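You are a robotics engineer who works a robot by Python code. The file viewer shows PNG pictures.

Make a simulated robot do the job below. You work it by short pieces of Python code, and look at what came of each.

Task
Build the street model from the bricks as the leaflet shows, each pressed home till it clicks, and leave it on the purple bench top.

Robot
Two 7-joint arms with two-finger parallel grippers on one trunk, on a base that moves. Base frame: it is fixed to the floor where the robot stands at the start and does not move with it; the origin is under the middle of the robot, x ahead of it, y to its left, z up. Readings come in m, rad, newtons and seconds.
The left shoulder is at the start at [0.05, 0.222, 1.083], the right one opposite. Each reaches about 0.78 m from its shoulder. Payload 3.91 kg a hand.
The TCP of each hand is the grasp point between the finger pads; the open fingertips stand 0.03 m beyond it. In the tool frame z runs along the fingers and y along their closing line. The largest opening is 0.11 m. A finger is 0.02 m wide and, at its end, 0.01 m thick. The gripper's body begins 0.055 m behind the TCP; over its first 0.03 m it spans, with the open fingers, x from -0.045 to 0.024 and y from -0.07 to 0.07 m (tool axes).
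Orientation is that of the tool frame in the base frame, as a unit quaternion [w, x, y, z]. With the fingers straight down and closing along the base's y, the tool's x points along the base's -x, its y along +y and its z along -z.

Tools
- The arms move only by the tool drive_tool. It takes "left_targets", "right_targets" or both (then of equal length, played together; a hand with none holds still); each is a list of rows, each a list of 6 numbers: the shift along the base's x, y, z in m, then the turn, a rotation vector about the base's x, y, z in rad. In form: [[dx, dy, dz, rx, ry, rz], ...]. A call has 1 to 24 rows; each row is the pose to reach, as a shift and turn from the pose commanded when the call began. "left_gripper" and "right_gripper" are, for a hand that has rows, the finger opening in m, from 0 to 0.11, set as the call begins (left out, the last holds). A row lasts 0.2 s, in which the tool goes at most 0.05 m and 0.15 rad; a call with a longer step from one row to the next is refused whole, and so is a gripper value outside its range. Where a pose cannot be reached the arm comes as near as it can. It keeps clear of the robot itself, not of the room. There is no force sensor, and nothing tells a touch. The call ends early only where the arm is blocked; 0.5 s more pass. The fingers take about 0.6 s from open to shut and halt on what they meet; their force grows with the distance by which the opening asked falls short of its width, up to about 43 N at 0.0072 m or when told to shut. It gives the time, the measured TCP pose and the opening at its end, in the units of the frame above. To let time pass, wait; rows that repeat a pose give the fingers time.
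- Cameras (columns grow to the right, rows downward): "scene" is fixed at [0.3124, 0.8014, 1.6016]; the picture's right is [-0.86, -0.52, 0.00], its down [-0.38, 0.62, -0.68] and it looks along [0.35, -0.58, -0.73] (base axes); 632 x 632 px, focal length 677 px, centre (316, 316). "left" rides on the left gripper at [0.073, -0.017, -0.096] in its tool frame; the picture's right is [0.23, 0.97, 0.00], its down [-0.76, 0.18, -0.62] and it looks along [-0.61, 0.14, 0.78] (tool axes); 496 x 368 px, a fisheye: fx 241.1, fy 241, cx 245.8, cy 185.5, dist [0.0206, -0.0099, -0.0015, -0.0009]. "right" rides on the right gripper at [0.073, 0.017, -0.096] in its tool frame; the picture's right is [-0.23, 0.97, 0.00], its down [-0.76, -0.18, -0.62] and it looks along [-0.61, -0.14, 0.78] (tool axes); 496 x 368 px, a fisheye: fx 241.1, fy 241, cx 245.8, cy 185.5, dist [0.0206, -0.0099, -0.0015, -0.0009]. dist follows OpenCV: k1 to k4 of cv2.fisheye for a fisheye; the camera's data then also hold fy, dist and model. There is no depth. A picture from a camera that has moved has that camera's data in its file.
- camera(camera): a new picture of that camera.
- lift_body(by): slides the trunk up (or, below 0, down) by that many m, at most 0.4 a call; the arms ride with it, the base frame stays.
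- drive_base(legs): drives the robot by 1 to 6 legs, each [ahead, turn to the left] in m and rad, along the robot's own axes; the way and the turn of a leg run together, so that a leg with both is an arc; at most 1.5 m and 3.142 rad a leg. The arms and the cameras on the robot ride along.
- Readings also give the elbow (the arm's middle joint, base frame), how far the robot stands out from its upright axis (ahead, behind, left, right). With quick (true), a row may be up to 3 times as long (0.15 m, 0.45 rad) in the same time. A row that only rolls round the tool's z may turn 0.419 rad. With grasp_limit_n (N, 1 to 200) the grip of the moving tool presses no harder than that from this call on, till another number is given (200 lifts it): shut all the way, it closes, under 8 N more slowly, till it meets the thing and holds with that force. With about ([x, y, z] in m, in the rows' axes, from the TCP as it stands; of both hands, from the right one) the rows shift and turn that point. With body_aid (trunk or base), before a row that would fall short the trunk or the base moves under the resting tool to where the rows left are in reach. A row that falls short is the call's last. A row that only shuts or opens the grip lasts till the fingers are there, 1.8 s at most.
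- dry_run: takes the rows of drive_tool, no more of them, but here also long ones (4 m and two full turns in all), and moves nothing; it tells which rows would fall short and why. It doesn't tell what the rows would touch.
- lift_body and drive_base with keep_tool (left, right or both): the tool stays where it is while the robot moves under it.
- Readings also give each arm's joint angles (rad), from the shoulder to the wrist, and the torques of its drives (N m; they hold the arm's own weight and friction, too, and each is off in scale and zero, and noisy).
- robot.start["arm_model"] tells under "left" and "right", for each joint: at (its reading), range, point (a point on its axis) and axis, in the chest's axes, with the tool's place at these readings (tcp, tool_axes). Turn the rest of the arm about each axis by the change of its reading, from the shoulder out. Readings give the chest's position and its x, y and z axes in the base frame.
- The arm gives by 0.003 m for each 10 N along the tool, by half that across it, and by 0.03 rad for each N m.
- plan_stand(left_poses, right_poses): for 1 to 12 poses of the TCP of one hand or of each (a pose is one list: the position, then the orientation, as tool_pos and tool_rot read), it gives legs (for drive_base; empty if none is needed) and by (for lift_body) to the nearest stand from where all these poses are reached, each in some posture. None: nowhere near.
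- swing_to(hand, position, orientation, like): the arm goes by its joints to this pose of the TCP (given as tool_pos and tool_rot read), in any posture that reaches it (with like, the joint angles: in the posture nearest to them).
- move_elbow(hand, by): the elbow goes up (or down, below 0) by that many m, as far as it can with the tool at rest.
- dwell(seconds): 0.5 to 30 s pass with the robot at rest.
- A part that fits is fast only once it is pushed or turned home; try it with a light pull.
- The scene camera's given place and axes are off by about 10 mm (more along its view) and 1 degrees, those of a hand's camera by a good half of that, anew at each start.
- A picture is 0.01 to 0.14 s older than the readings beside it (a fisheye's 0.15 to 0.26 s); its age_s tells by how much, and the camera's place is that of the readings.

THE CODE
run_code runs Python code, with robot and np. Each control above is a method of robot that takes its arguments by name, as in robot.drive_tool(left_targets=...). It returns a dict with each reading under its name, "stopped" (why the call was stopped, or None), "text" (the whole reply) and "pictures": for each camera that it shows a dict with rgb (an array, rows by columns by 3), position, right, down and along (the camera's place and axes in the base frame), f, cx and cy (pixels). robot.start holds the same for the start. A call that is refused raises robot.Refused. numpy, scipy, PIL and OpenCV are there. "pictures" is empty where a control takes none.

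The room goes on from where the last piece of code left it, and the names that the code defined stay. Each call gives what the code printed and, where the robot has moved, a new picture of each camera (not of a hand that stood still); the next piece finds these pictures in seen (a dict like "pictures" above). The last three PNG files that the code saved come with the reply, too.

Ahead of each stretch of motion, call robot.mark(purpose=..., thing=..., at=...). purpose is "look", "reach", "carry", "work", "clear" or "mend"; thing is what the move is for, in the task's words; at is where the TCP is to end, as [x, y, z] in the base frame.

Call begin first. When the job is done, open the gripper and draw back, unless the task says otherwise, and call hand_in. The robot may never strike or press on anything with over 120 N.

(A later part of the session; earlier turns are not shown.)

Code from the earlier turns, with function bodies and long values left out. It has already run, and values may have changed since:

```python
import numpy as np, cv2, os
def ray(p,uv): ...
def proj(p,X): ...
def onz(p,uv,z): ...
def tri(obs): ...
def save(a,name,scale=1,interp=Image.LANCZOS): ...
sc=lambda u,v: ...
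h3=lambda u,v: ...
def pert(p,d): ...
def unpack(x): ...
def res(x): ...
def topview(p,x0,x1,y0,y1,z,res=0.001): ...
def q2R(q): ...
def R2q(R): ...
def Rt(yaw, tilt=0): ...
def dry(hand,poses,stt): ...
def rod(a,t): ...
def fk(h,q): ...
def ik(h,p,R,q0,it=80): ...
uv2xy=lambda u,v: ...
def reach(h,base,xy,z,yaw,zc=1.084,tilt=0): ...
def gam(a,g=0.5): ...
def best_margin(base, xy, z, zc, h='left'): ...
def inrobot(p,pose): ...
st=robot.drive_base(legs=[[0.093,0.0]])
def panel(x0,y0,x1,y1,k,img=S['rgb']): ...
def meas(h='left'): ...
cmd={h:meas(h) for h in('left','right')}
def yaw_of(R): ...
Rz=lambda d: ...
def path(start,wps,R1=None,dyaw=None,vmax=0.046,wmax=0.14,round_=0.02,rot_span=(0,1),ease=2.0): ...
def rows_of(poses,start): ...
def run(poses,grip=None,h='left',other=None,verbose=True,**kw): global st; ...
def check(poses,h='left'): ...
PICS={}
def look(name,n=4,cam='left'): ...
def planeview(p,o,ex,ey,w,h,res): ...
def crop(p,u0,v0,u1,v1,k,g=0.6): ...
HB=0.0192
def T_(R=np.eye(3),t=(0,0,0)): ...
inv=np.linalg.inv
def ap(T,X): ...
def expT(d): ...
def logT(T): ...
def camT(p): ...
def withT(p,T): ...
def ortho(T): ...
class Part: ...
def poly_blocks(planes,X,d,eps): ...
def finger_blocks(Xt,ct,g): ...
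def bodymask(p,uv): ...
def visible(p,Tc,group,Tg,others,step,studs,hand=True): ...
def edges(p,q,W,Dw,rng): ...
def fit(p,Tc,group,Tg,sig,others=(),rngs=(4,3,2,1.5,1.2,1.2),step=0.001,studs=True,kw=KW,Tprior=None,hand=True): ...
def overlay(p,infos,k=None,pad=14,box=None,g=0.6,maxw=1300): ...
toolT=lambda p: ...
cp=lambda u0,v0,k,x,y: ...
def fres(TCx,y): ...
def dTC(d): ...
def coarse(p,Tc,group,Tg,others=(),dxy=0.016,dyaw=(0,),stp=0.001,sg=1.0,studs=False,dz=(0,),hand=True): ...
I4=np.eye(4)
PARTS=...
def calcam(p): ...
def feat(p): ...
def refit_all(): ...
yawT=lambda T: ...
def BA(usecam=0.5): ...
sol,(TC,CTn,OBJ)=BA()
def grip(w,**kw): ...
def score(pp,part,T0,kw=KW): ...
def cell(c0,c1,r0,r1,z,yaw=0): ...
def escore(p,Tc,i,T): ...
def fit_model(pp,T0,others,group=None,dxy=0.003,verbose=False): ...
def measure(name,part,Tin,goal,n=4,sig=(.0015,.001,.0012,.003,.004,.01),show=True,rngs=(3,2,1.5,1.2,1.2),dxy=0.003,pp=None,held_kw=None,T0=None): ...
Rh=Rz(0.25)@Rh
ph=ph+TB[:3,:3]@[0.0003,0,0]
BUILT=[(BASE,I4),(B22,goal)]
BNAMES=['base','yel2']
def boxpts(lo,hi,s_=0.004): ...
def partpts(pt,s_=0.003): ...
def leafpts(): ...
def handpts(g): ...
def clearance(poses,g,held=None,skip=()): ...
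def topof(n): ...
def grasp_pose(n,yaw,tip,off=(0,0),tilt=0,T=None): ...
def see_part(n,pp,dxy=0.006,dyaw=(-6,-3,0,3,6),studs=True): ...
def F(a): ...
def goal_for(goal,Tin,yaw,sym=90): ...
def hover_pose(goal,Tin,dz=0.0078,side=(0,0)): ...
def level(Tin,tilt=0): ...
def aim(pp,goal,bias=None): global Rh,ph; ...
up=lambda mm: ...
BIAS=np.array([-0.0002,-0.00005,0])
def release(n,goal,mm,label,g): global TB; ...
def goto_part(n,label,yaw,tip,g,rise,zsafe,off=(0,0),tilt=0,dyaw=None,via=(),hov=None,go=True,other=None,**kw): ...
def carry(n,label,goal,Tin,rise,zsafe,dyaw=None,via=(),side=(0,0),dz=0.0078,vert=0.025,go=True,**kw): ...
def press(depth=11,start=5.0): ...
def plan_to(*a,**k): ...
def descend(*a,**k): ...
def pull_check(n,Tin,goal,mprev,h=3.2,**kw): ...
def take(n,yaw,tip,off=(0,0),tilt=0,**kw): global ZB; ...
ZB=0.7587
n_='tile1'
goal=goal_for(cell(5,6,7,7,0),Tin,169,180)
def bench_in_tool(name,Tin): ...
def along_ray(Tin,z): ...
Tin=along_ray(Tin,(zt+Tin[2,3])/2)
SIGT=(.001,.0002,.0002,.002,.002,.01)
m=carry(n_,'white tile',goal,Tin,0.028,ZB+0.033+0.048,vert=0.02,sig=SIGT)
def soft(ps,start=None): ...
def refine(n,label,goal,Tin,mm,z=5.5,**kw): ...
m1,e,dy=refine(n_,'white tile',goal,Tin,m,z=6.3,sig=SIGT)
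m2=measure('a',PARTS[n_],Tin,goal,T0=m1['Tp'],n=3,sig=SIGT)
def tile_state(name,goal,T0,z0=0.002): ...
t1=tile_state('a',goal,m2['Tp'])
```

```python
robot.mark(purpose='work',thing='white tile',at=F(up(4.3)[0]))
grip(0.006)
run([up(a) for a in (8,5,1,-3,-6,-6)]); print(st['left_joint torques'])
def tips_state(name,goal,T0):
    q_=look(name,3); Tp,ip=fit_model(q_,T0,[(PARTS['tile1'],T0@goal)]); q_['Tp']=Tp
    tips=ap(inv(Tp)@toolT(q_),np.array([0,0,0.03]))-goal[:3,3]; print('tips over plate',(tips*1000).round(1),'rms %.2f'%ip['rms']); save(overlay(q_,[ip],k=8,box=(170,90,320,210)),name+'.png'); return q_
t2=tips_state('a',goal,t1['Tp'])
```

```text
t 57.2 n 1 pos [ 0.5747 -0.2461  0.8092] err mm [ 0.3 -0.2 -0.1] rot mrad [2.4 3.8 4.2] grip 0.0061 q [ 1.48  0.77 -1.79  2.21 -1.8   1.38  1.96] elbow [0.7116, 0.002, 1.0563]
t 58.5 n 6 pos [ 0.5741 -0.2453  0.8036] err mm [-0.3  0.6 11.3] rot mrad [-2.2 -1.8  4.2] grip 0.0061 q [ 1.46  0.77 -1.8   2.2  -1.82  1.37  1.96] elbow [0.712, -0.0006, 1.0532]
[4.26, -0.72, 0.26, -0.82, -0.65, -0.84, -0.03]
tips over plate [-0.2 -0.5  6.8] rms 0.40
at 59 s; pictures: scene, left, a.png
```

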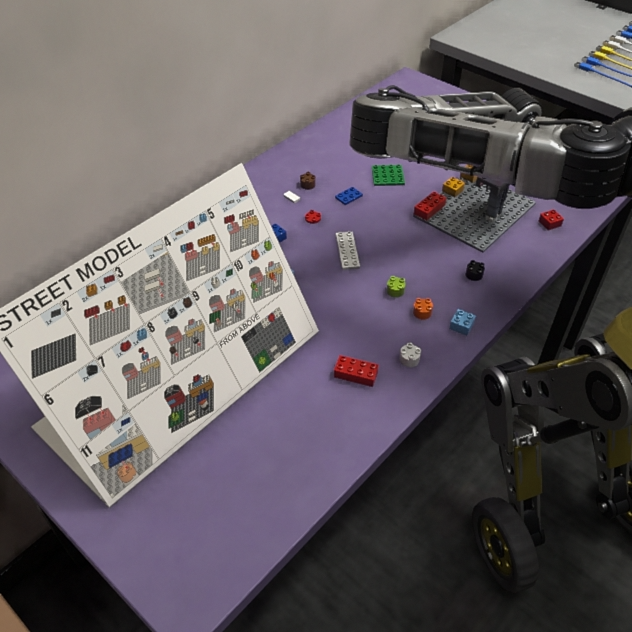

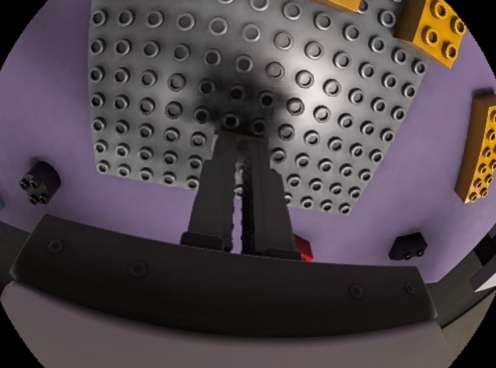

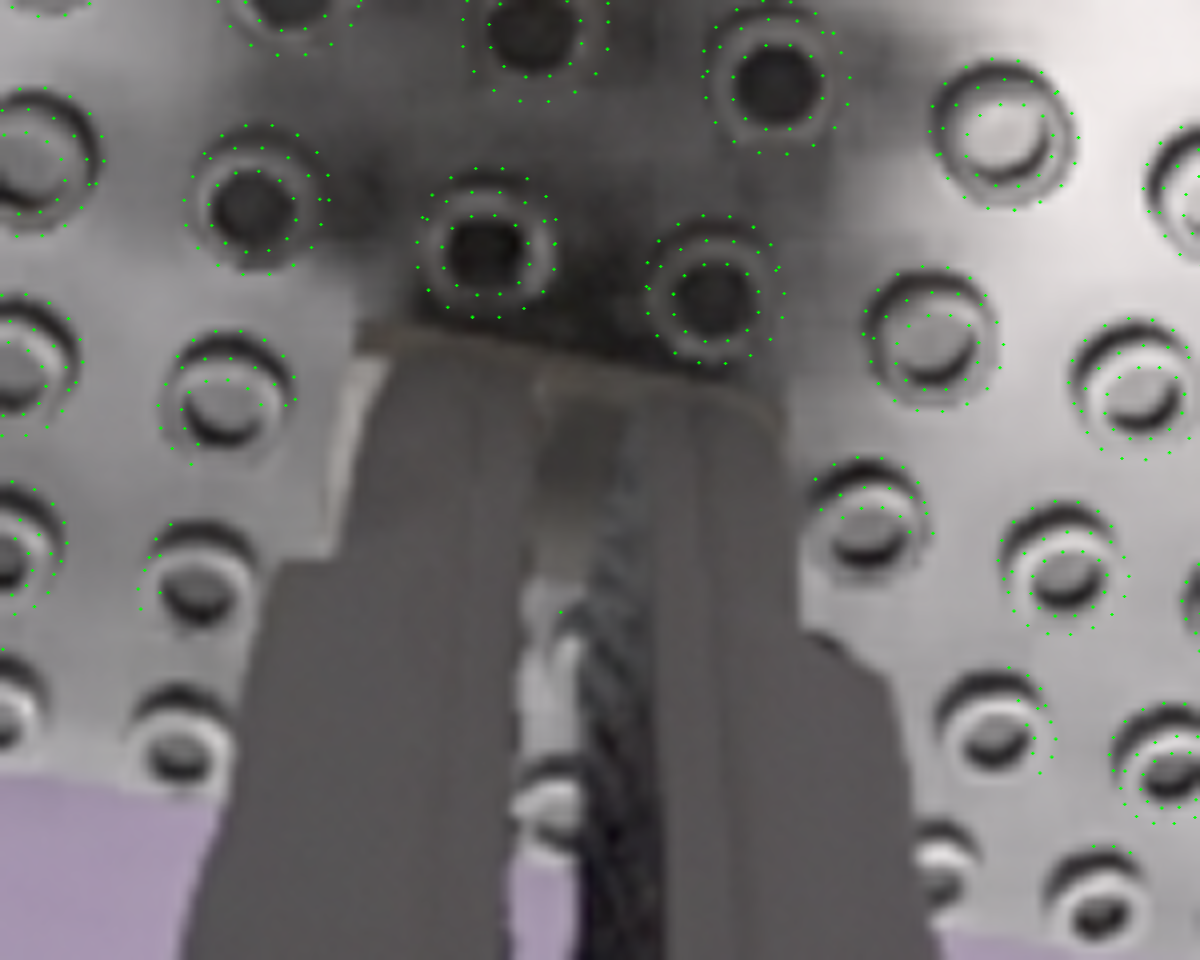

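```python
robot.mark(purpose='clear',thing='white tile',at=F(up(20)[0]))
run([up(2),up(9)]); run([up(19),up(20),up(20)],grip=0.052)
t3=tile_state('b',goal,t2['Tp'])
BUILT.append((PARTS[n_],goal)); BNAMES.append(n_); TB=T_(Rz(-10.5),[*((t3['Tp'][:2,3]+t1['Tp'][:2,3])/2),0.759]); print(TB[:3,3])
pp=goto_part('tile2','white tile',76,0.0025,0.052,0.012,ZB+0.03+0.05,hov=0.012)
```

```text
t 59.2 n 2 pos [ 0.5747 -0.245   0.8062] err mm [ 0.3  0.9 -1.1] rot mrad [0.2 2.  2.2] grip 0.0058 q [ 1.46  0.77 -1.79  2.21 -1.8   1.38  1.96] elbow [0.7149, 0.0002, 1.054]
t 60.1 n 3 pos [ 0.5749 -0.2449  0.8194] err mm [0.5 1.  1.1] rot mrad [0.2 2.  2.2] grip 0.0521 q [ 1.48  0.78 -1.77  2.22 -1.78  1.4   1.96] elbow [0.7131, 0.0038, 1.0606]
tile rel goal [-0.2  0.  -0.3  1.7 -3.   1.1] rms 0.28 | tips over plate [-0.2 -0.2 22.6]
[ 0.61437085 -0.25234227  0.759     ]
17 every row is in reach | 2:on:red24b 20, 3:on:red24b 20, 4:on:red24b 20, 5:on:red24b 20, 13:tile2 15, 14:tile2 14, 15:tile2 14, 16:tile2 14, 17:tile2 10
t 63.6 n 17 pos [ 0.9461 -0.1017  0.8036] err mm [ 1.  -1.4  0.4] rot mrad [ 1.6  1.2 -3.2] grip 0.0521 q [ 1.45  0.93 -1.72  0.9  -1.48  1.34 -1.18] elbow [0.708, 0.0485, 1.0613]
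tile2 [ 0.9454 -0.0997  0.7596] yaw 75.9 rms 0.24 moved mm [0.2 0.6 2.3]
at 64 s; pictures: scene, left, b.png, a.png
```

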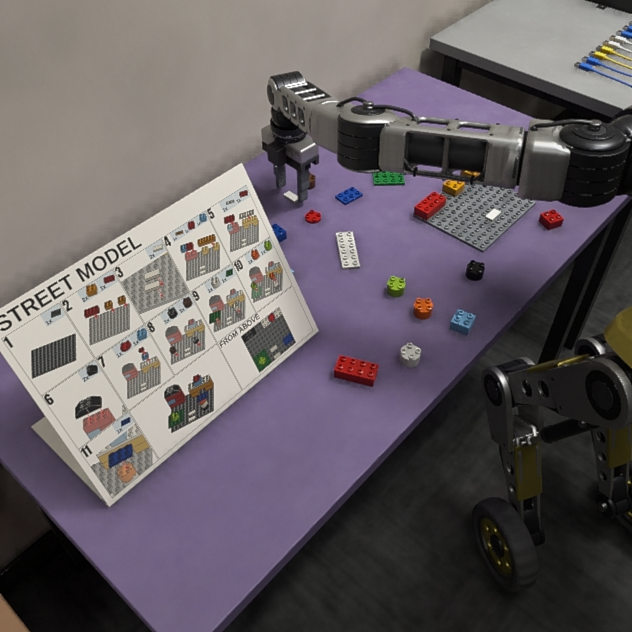

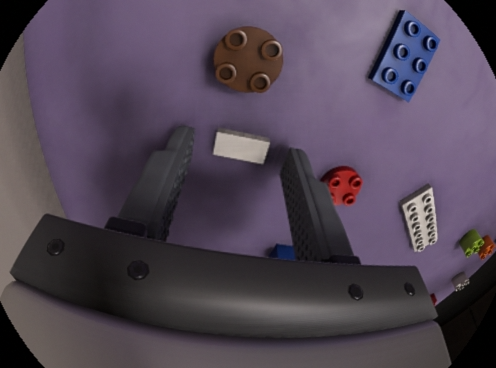

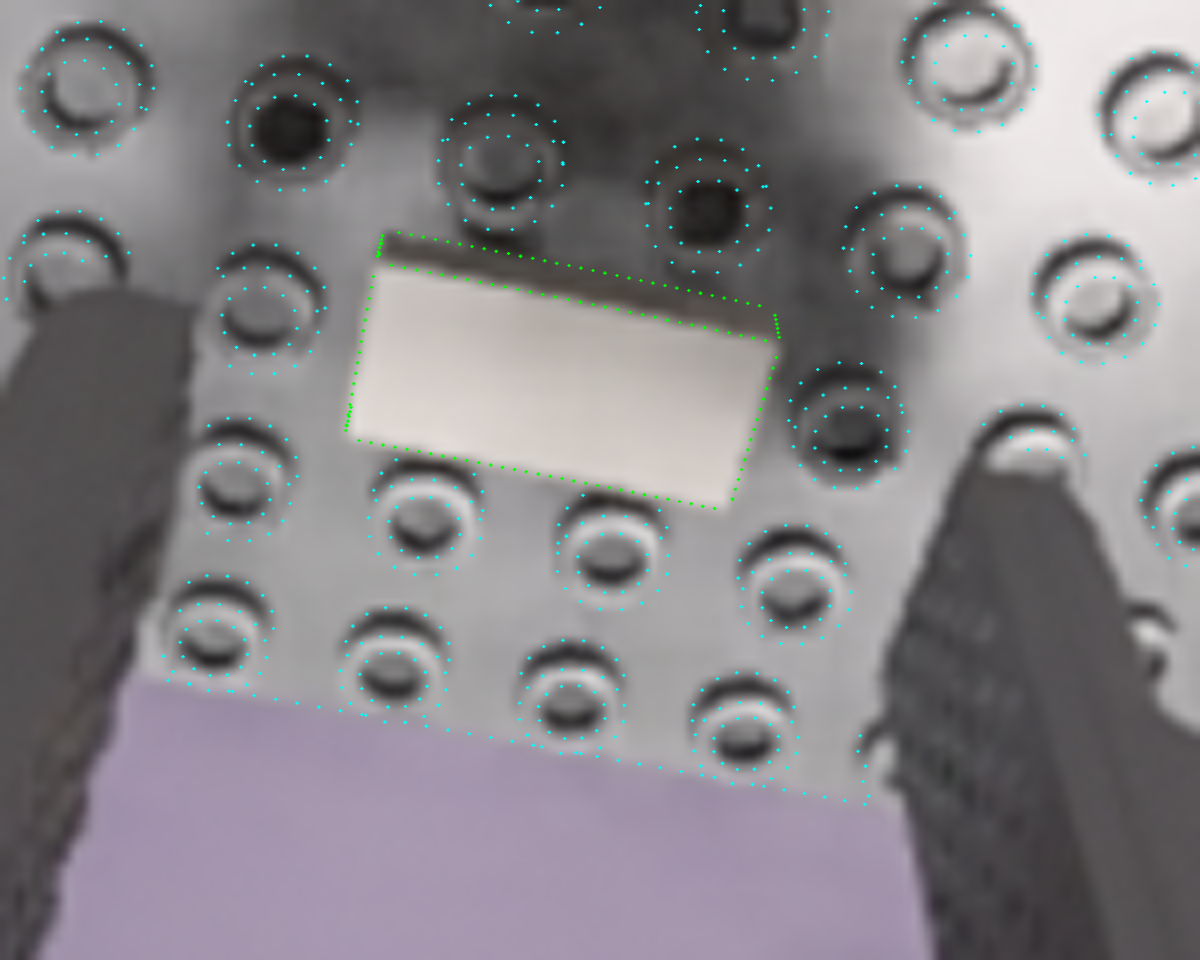

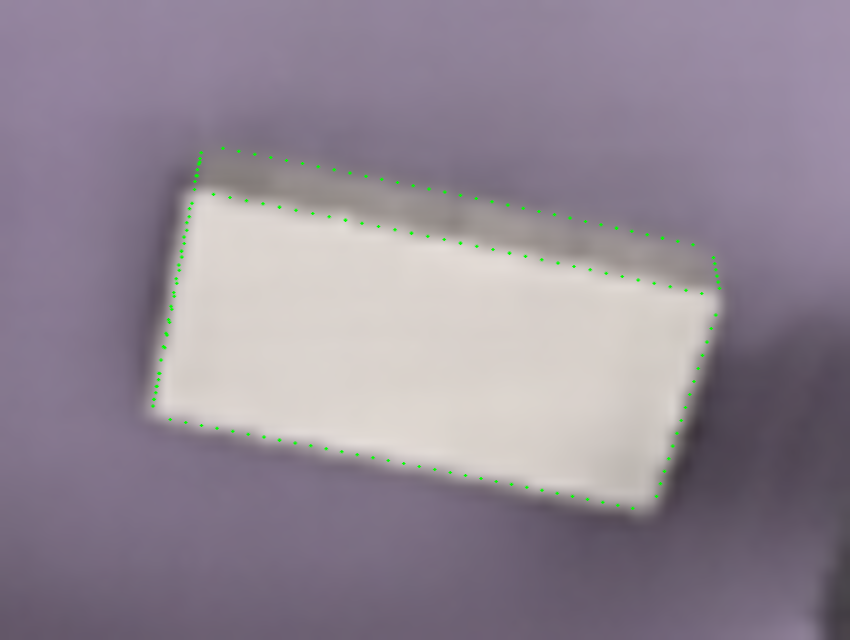

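```python
n_='tile2'; Tin=level(take(n_,76,0.0025))
zt=(inv(toolT(PICS['tile2_open']))@PICS['tile2_open']['fit'][0])[2,3]; print(zt,Tin[:3,3])
Tin=along_ray(Tin,(zt-0.0002+Tin[2,3])/2); print(Tin[:3,3])
goal=goal_for(cell(5,6,9,9,0),Tin,-10,180)
m=carry(n_,'white tile',goal,Tin,0.03,ZB+0.033+0.052,vert=0.02,sig=SIGT)
```

```text
t 64.5 n 4 pos [ 0.9437 -0.099   0.7913] err mm [-0.7 -0.7 -0.4] rot mrad [ 3.2  2.5 -1.5] grip 0.0521 q [ 1.42  0.93 -1.72  0.89 -1.47  1.31 -1.18] elbow [0.707, 0.0496, 1.0546]
t 65.6 n 1 pos [ 0.9436 -0.099   0.7913] err mm [-0.8 -0.7 -0.4] rot mrad [ 3.2  2.5 -1.5] grip 0.031 q [ 1.42  0.93 -1.72  0.89 -1.47  1.31 -1.18] elbow [0.707, 0.0496, 1.0546]
open: in tool [ 1.2  0.1 32.9] ideal [ 0.   0.  32.5] z 0.7584 rms 0.23
shut: in tool [ 0.7 -0.  32.8] d [ 0.5 -0.   0.   0.1 -1.3 -0.9] rms 0.31
0.03288246827147989 [ 6.59823646e-04 -5.22601342e-07  3.28343895e-02]
[0.00070215 0.0002     0.03275843]
17 every row is in reach yaw -10 | 12:on:base 18, 13:on:base 6, 14:on:base 4, 15:on:base 3, 16:on:base 3
t 69.2 n 17 pos [ 0.5442 -0.2395  0.8045] err mm [-0.   0.  -1.5] rot mrad [ 2.  -0.2  4.1] grip 0.031 q [ 1.5   0.72 -1.85  2.29 -1.83  1.36 -1.03] elbow [0.7126, -0.0149, 1.0596]
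held: d [-0.1  0.   0.   0.  -0.5 -1.8] rms 0.33 | plate [ 0.6139 -0.2524  0.7588] [  0.04  -0.2  -10.39] rms 0.39 
  brick rel goal mm/mrad [0.4 0.4 6.9 1.4 3.2 0.4]
  off (plate axes) mm [0.19 0.41 6.87] yaw corr 0.13
at 69 s; pictures: scene, left, grasp.png, a.png
```

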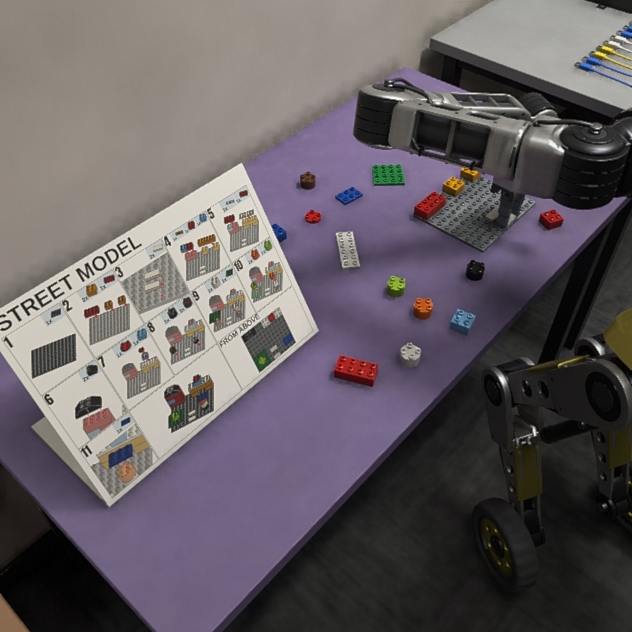

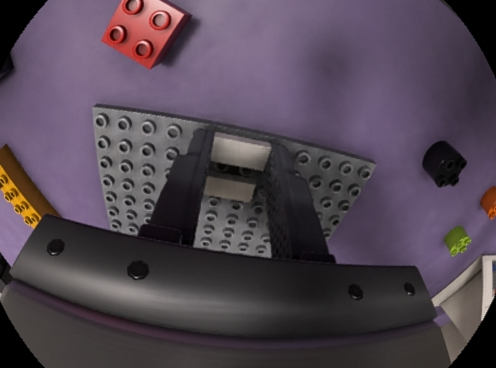

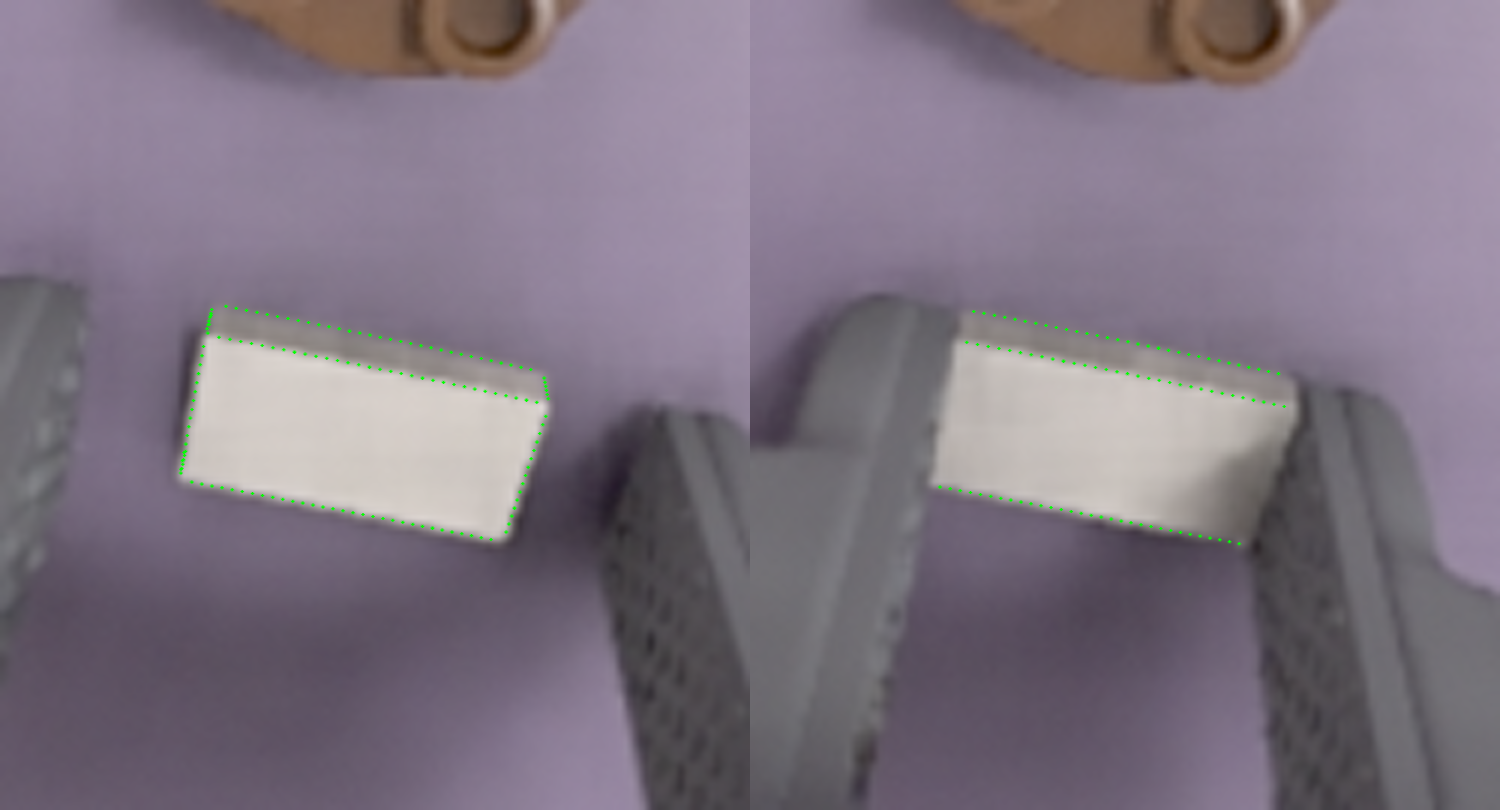

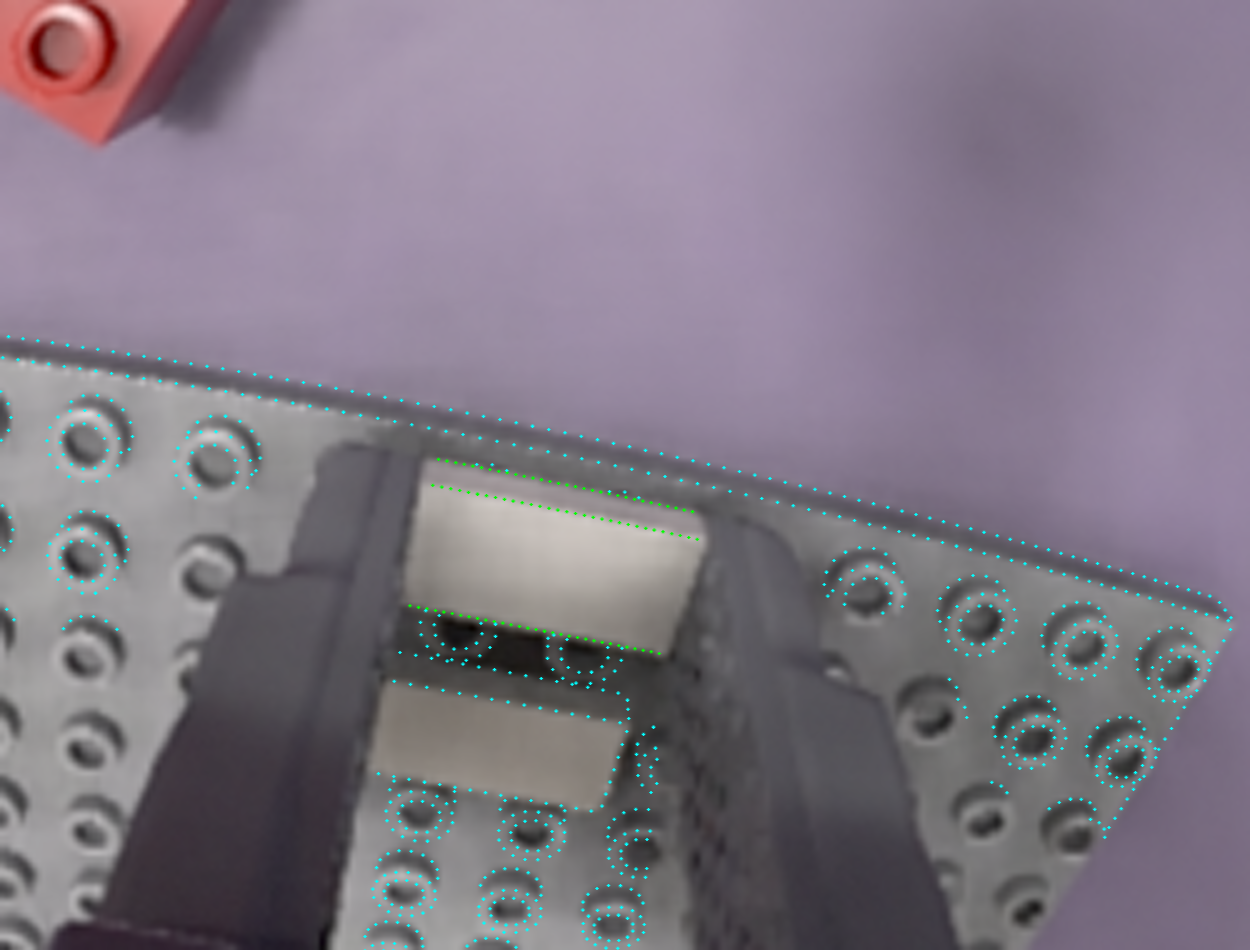

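```python
aim(m,goal,bias=np.array([-0.0004,0,0]))
robot.mark(purpose='work',thing='white tile',at=F(ph))
run([up(a) for a in (5.8,4.4,2.8,0.5,-3,-5,-5)]); print(st['left_joint torques'])
m2=measure('a',PARTS[n_],Tin,goal,T0=m['Tp'],n=3,sig=SIGT)
```

```text
off (plate axes) mm [-0.01  0.36  6.87] yaw corr 0.13
t 70.7 n 7 pos [ 0.5439 -0.2402  0.8005] err mm [-0.3 -0.3  6.4] rot mrad [-0.4 -4.   1.9] grip 0.031 q [ 1.49  0.71 -1.86  2.28 -1.85  1.36 -1.03] elbow [0.7108, -0.0161, 1.0571]
[5.27, -0.69, 1.22, -0.45, -0.73, -0.7, -0.01]
held: d [-0.1  0.   0.   0.1 -0.5 -2.4] rms 0.32 | plate [ 0.614  -0.253   0.7595] [  0.06  -0.32 -10.39] rms 0.38 
  brick rel goal mm/mrad [ 0.2  0.2  2.2 -0.6  1.2 -0.3]
at 71 s; pictures: scene, left, a.png
```

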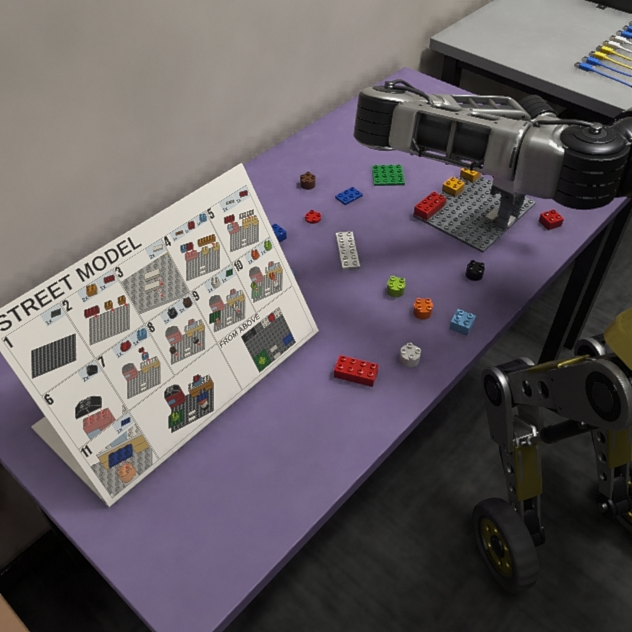

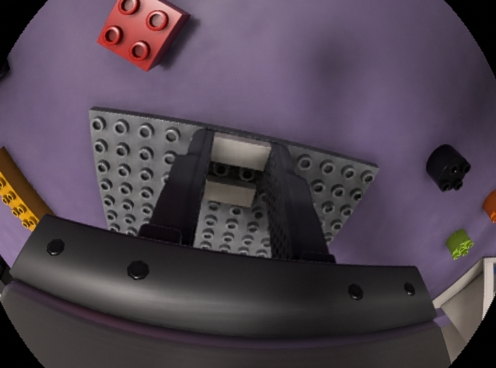

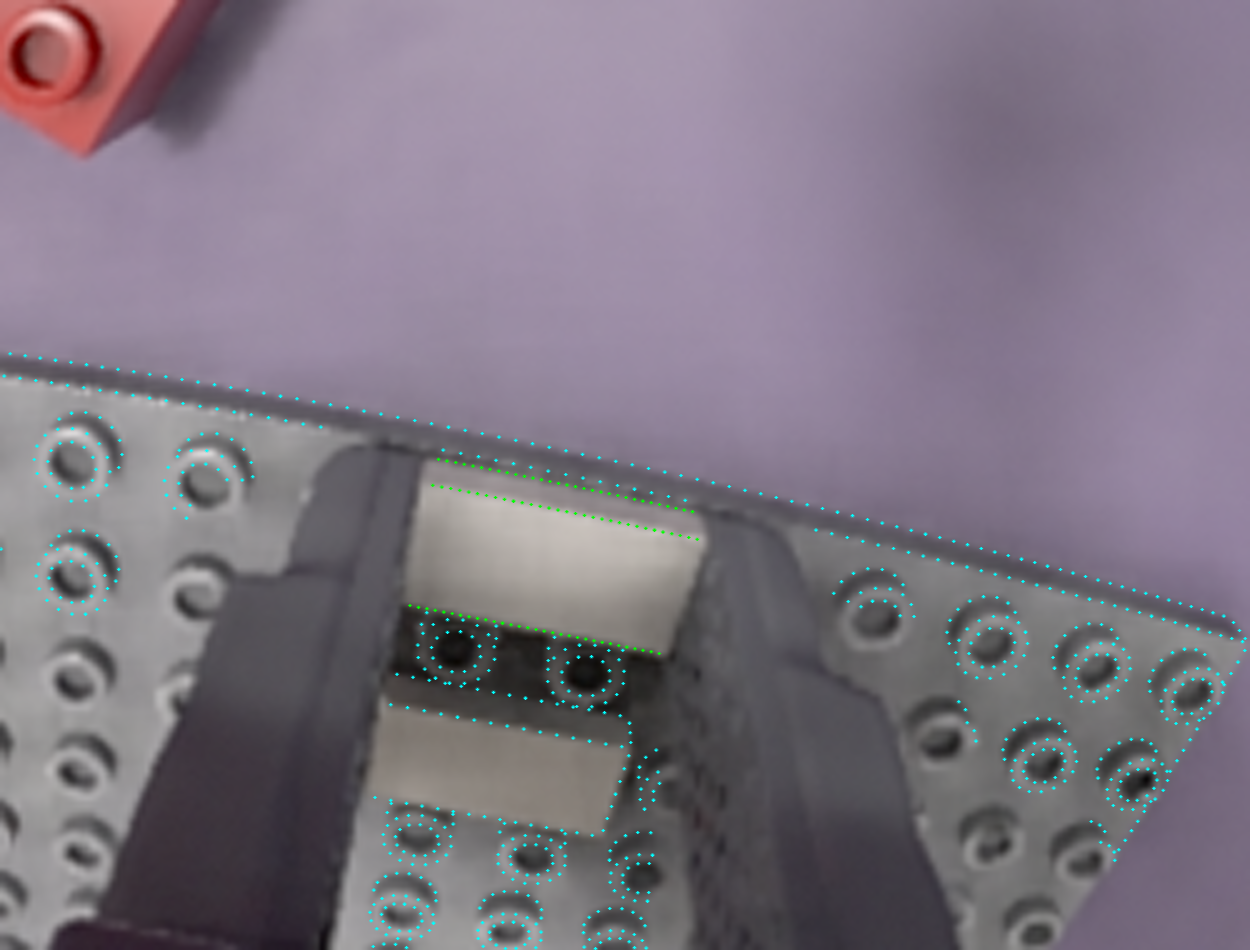

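```python
run([up(-1),up(2.5)]); grip(0.038)
run([up(8),up(11.5)]); grip(0.006)
run([up(a) for a in (8,5,1,-3,-6,-6)]); print(st['left_joint torques'])
t2=tips_state('a',goal,m2['Tp'])
```

```text
t 71.5 n 2 pos [ 0.5441 -0.2397  0.8008] err mm [-0.1  0.2 -0.8] rot mrad [0.  0.  1.9] grip 0.031 q [ 1.49  0.72 -1.85  2.28 -1.84  1.36 -1.03] elbow [0.7125, -0.0148, 1.0572]
t 72.3 n 1 pos [ 0.5442 -0.2395  0.8011] err mm [-0.   0.4 -0.5] rot mrad [0.  0.  1.9] grip 0.0379 q [ 1.49  0.72 -1.85  2.28 -1.84  1.36 -1.03] elbow [0.7146, -0.015, 1.0553]
t 73.1 n 2 pos [ 0.5448 -0.2397  0.8108] err mm [0.6 0.2 0.2] rot mrad [0.  0.  1.9] grip 0.0379 q [ 1.51  0.72 -1.84  2.3  -1.82  1.38 -1.03] elbow [0.7156, -0.0131, 1.0619]
t 73.6 n 1 pos [ 0.5448 -0.2397  0.8109] err mm [0.6 0.2 0.3] rot mrad [0.  0.  1.9] grip 0.0061 q [ 1.51  0.72 -1.84  2.3  -1.82  1.38 -1.03] elbow [0.7156, -0.0131, 1.0619]
t 74.9 n 6 pos [ 0.5447 -0.2392  0.8022] err mm [0.5 0.7 9.1] rot mrad [-2.5 -5.8  3.8] grip 0.0057 q [ 1.48  0.72 -1.85  2.28 -1.84  1.36 -1.04] elbow [0.7114, -0.0165, 1.0568]
[4.28, -0.52, 0.07, -0.95, -0.46, -0.89, -0.05]
tips over plate [0.9 0.3 6.9] rms 0.37
at 75 s; pictures: scene, left, a.png
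```

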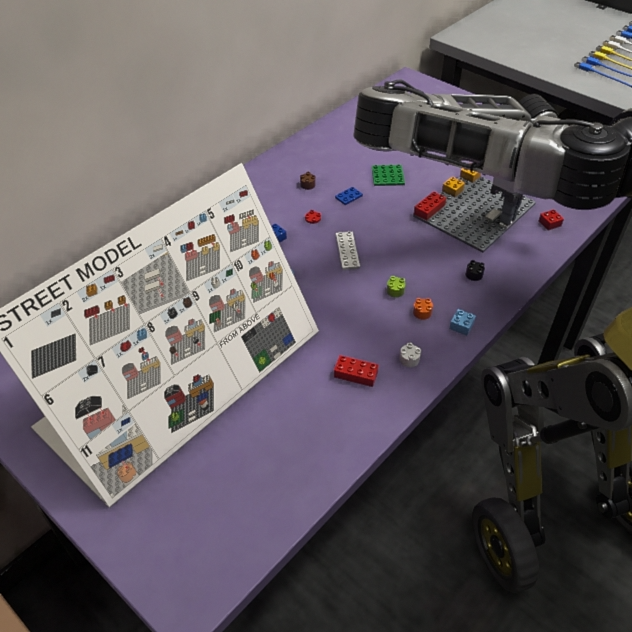

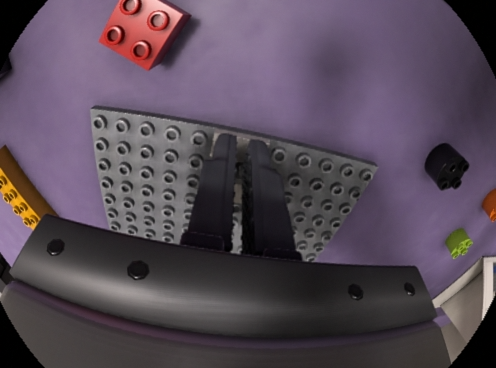

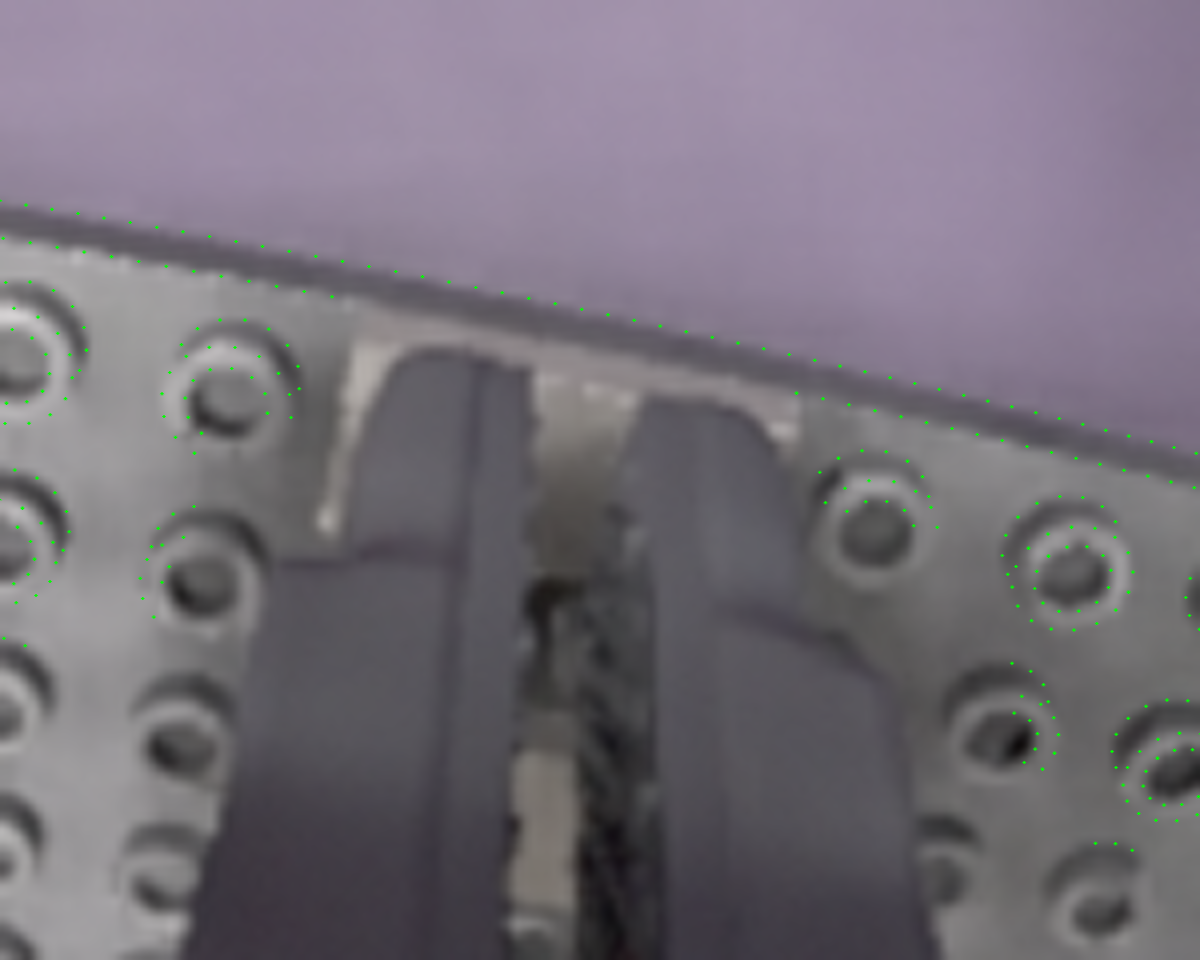

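```python
BUILT.append((PARTS[n_],goal)); BNAMES.append(n_); TB=T_(Rz(-10.45),[0.6139,-0.2525,0.759])
robot.mark(purpose='clear',thing='white tile',at=F(up(9)[0]))
run([up(2),up(9)])
pp=goto_part('yel26','yellow 2x6 brick',20,0.006,0.052,0.025,ZB+0.03+0.045)
```

```text
t 75.7 n 2 pos [ 0.5435 -0.24    0.8093] err mm [-0.7 -0.1  1.2] rot mrad [0.  0.  1.9] grip 0.0058 q [ 1.5   0.72 -1.84  2.29 -1.82  1.38 -1.04] elbow [0.7138, -0.0115, 1.0581]
10 every row is in reach | 0:on:tile2 19, 6:yel26 16, 7:yel26 16, 8:yel26 16, 9:yel26 16, 10:yel26 10
t 78.0 n 10 pos [ 0.5918 -0.449   0.8227] err mm [-0.5 -0.5 -0.7] rot mrad [2.  0.4 2. ] grip 0.0518 q [ 1.5   0.16 -1.7   1.36 -1.61  1.42 -0.89] elbow [0.663, -0.1726, 1.0561]
yel26 [ 0.5917 -0.447   0.759 ] yaw -69.7 rms 0.28 moved mm [-0.6  1.5  1.7]
at 78 s; pictures: scene, left, a.png
```

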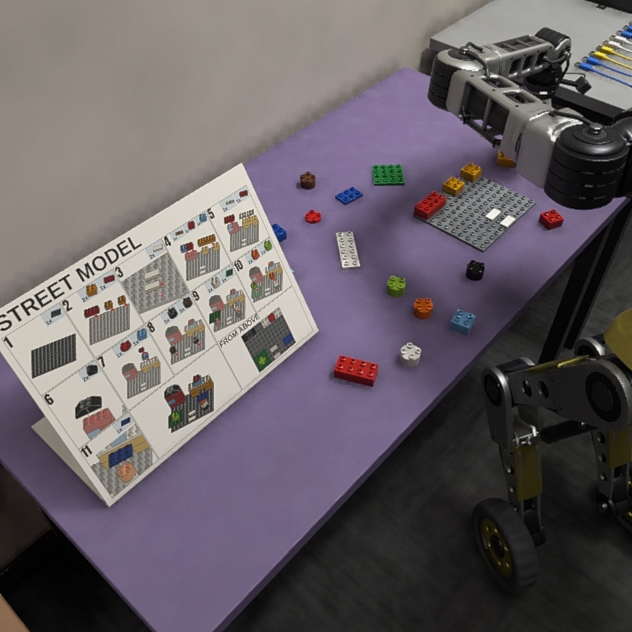

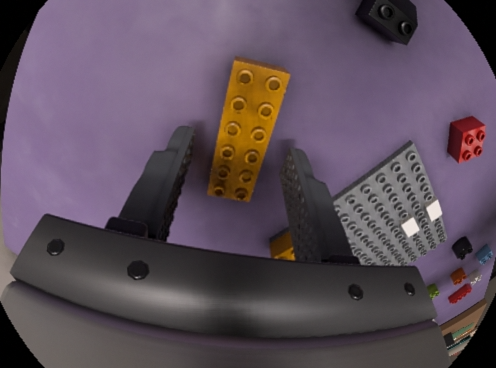

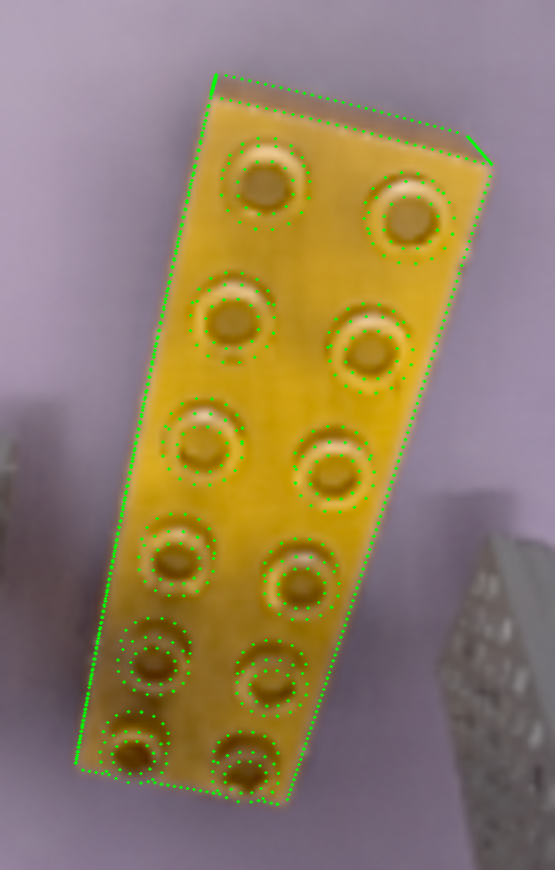

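```python
n_='yel26'; Tin=level(take(n_,20,0.005))
goal=goal_for(cell(6,11,0,1,HB),Tin,79,180)
m=carry(n_,'yellow 2x6 brick',goal,Tin,0.03,ZB+0.035+0.052,vert=0.018)
```

```text
t 79.0 n 5 pos [ 0.5938 -0.4462  0.7941] err mm [ 1.6  0.2 -0.6] rot mrad [ 1.6  2.3 -1.8] grip 0.0518 q [ 1.45  0.15 -1.73  1.35 -1.65  1.37 -0.9 ] elbow [0.6634, -0.1737, 1.0413]
t 80.0 n 1 pos [ 0.5939 -0.4462  0.7939] err mm [ 1.7  0.2 -0.8] rot mrad [ 1.6  2.3 -1.8] grip 0.0307 q [ 1.45  0.15 -1.73  1.35 -1.65  1.37 -0.9 ] elbow [0.6634, -0.1737, 1.0413]
open: in tool [-0.1 -0.1 35.5] ideal [ 0.  0. 35.] z 0.7586 rms 0.32
shut: in tool [ 0.   0.1 34.9] d [-0.1 -0.1  0.6  2.1  1.1  6. ] rms 0.35
13 every row is in reach yaw 79 | 8:on:yel2 16, 9:on:yel1 6, 10:on:yel2 4, 11:on:yel2 3, 12:on:yel1 3
t 82.7 n 13 pos [ 0.6702 -0.3118  0.8262] err mm [ 2.  -0.5 -1.1] rot mrad [ 6.9 -2.1  1.5] grip 0.0307 q [ 1.51  0.67 -1.72  1.77 -1.66  1.4   0.04] elbow [0.7114, -0.03, 1.0675]
held: d [ 0.1 -0.1  0.   1.  -0.7 -1.2] rms 0.33 | plate [ 0.6154 -0.2533  0.7575] [  0.06   0.18 -10.4 ] rms 0.41 
  brick rel goal mm/mrad [ 0.3  0.5  8.5  7.2 -4.6 -0.7]
  off (plate axes) mm [0.27 0.34 8.46] yaw corr 0.19
at 83 s; pictures: scene, left, grasp.png, a.png
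```

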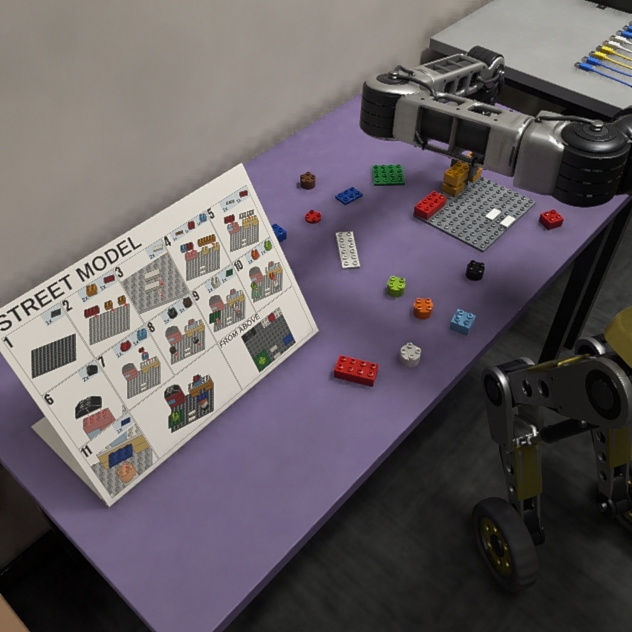

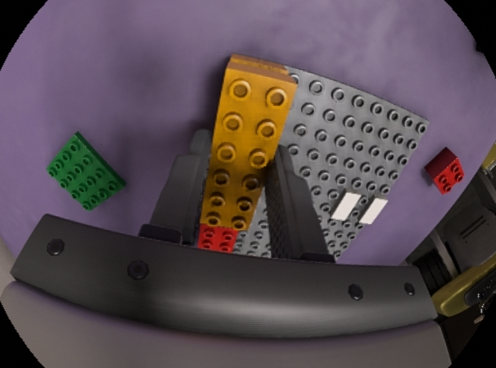

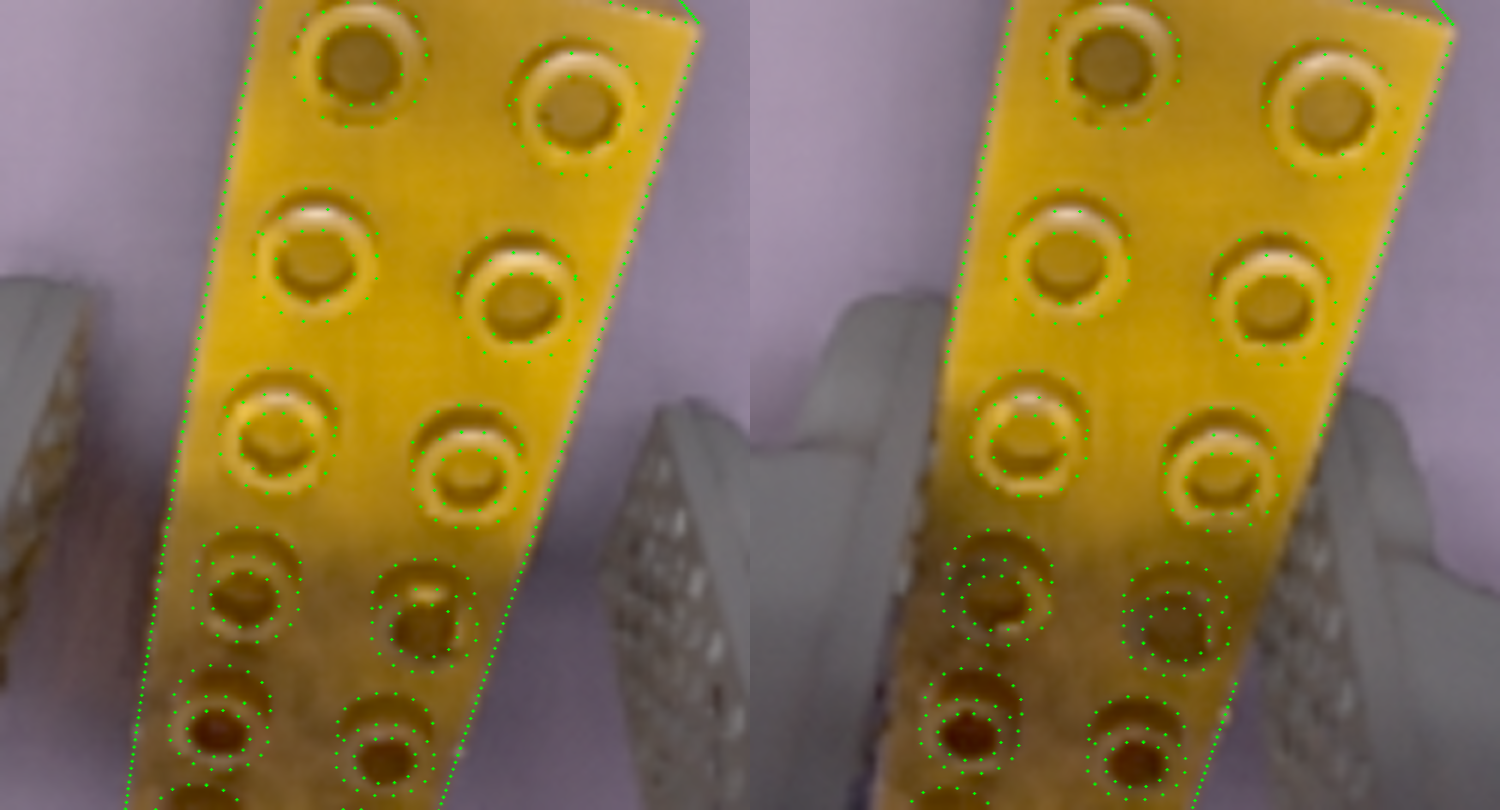

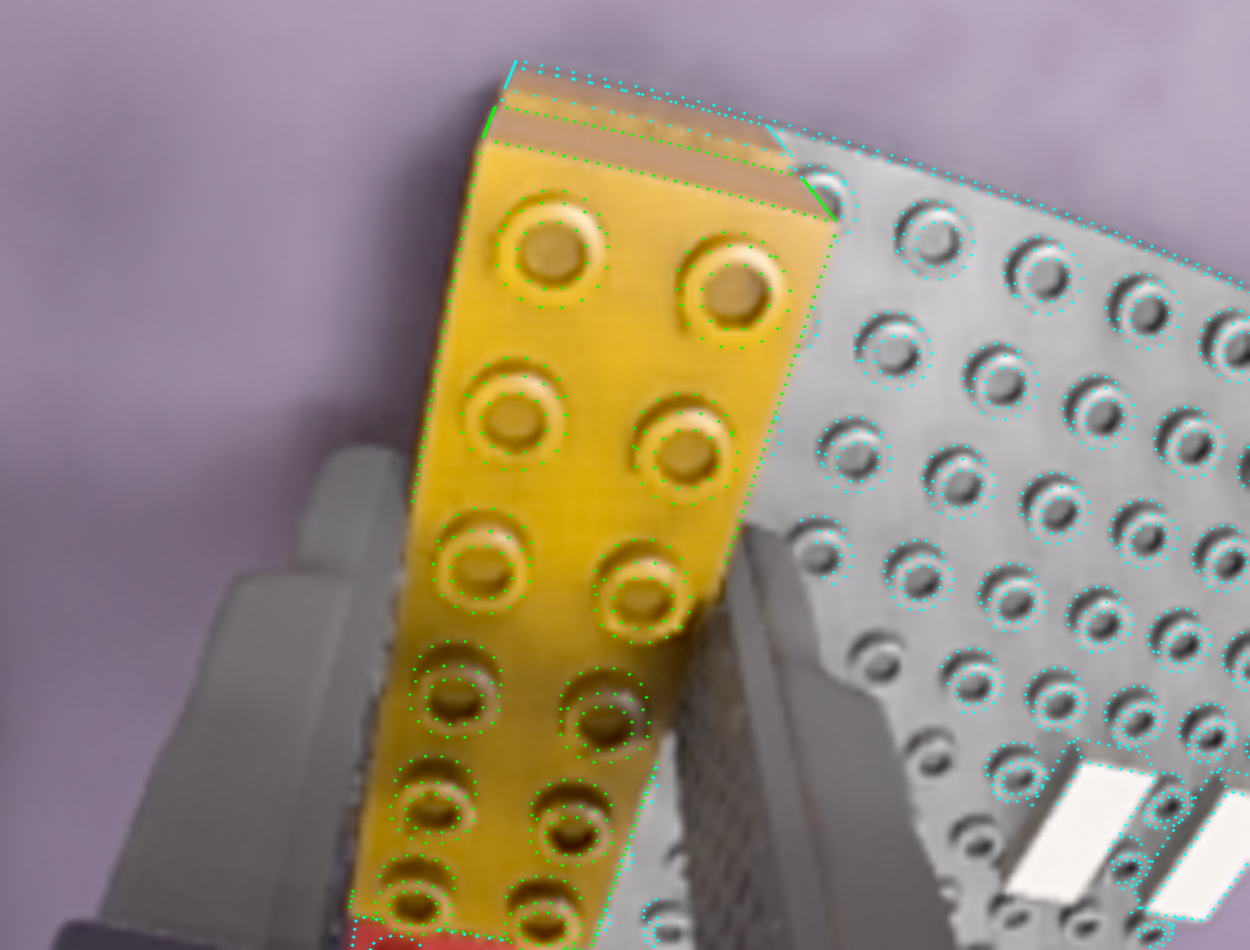

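```python
def aim(pp,goal,bias=None):
    global ph,Rh
    bias=BIAS if bias is None else bias
    Tm=toolT(pp); Tg=pp['Tp']@goal; Tb=pp['Tb']; b=Tb[:3,3]-Tm[:3,:3]@bias
    dy=(yawT(Tg@inv(Tb))+180)%360-180; dR=Rz(dy); pn=Tg[:3,3]+dR@(Tm[:3,3]-b); pc,Rc=cmd['left']
    ph,Rh=pc+(pn-Tm[:3,3]),dR@Rc
    e=pp['Tp'][:3,:3].T@(b-Tg[:3,3])*1000; print('  off (plate axes) mm',e.round(2),'yaw corr %.2f'%dy); return e,dy
BIAS=np.array([-0.0002,-0.00012,0]); aim(m,goal)
m1,e,dy=refine(n_,'yellow 2x6 brick',goal,Tin,m,show=False)
if np.hypot(*e[:2])<0.8 and abs(dy)<0.5:
    press(16); m2=measure('a',PARTS[n_],Tin,goal,T0=m1['Tp'],n=3)
```

```text
off (plate axes) mm [0.2  0.34 8.46] yaw corr 0.04
t 83.5 n 3 pos [ 0.6691 -0.3126  0.824 ] err mm [ 1.2 -1.  -0.4] rot mrad [ 4.1 -1.8 -2. ] grip 0.0307 q [ 1.5   0.66 -1.72  1.77 -1.66  1.4   0.04] elbow [0.7153, -0.0332, 1.0663]
held: d [ 0.1 -0.  -0.   2.9 -1.3 -0.3] rms 0.33 | plate [ 0.6149 -0.2536  0.7584] [ 1.00e-02  1.10e-01 -1.05e+01] rms 0.42 
  brick rel goal mm/mrad [-0.  -0.   5.1  7.1 -4.2 -0.7]
  off (plate axes) mm [-0.13 -0.23  5.12] yaw corr 0.04
t 85.4 n 9 pos [ 0.6687 -0.3112  0.8192] err mm [ 0.6  0.2 16. ] rot mrad [ 2.6 -3.1  0.1] grip 0.0306 q [ 1.49  0.66 -1.72  1.76 -1.67  1.39  0.03] elbow [0.7147, -0.0307, 1.0628]
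  torques [1.2, -1.24, -1.51, -0.46, -0.76, -1.92, 0.0]
held: d [ 0.1 -0.1  0.1  1.6 -1.4 -0.6] rms 0.35 | plate [ 0.6142 -0.2525  0.7587] [ -0.04   0.2  -10.25] rms 0.40 
  brick rel goal mm/mrad [ 0.1 -0.1  0.2  5.4 -7.4 -2.7]
at 85 s; pictures: scene, left, a.png
```

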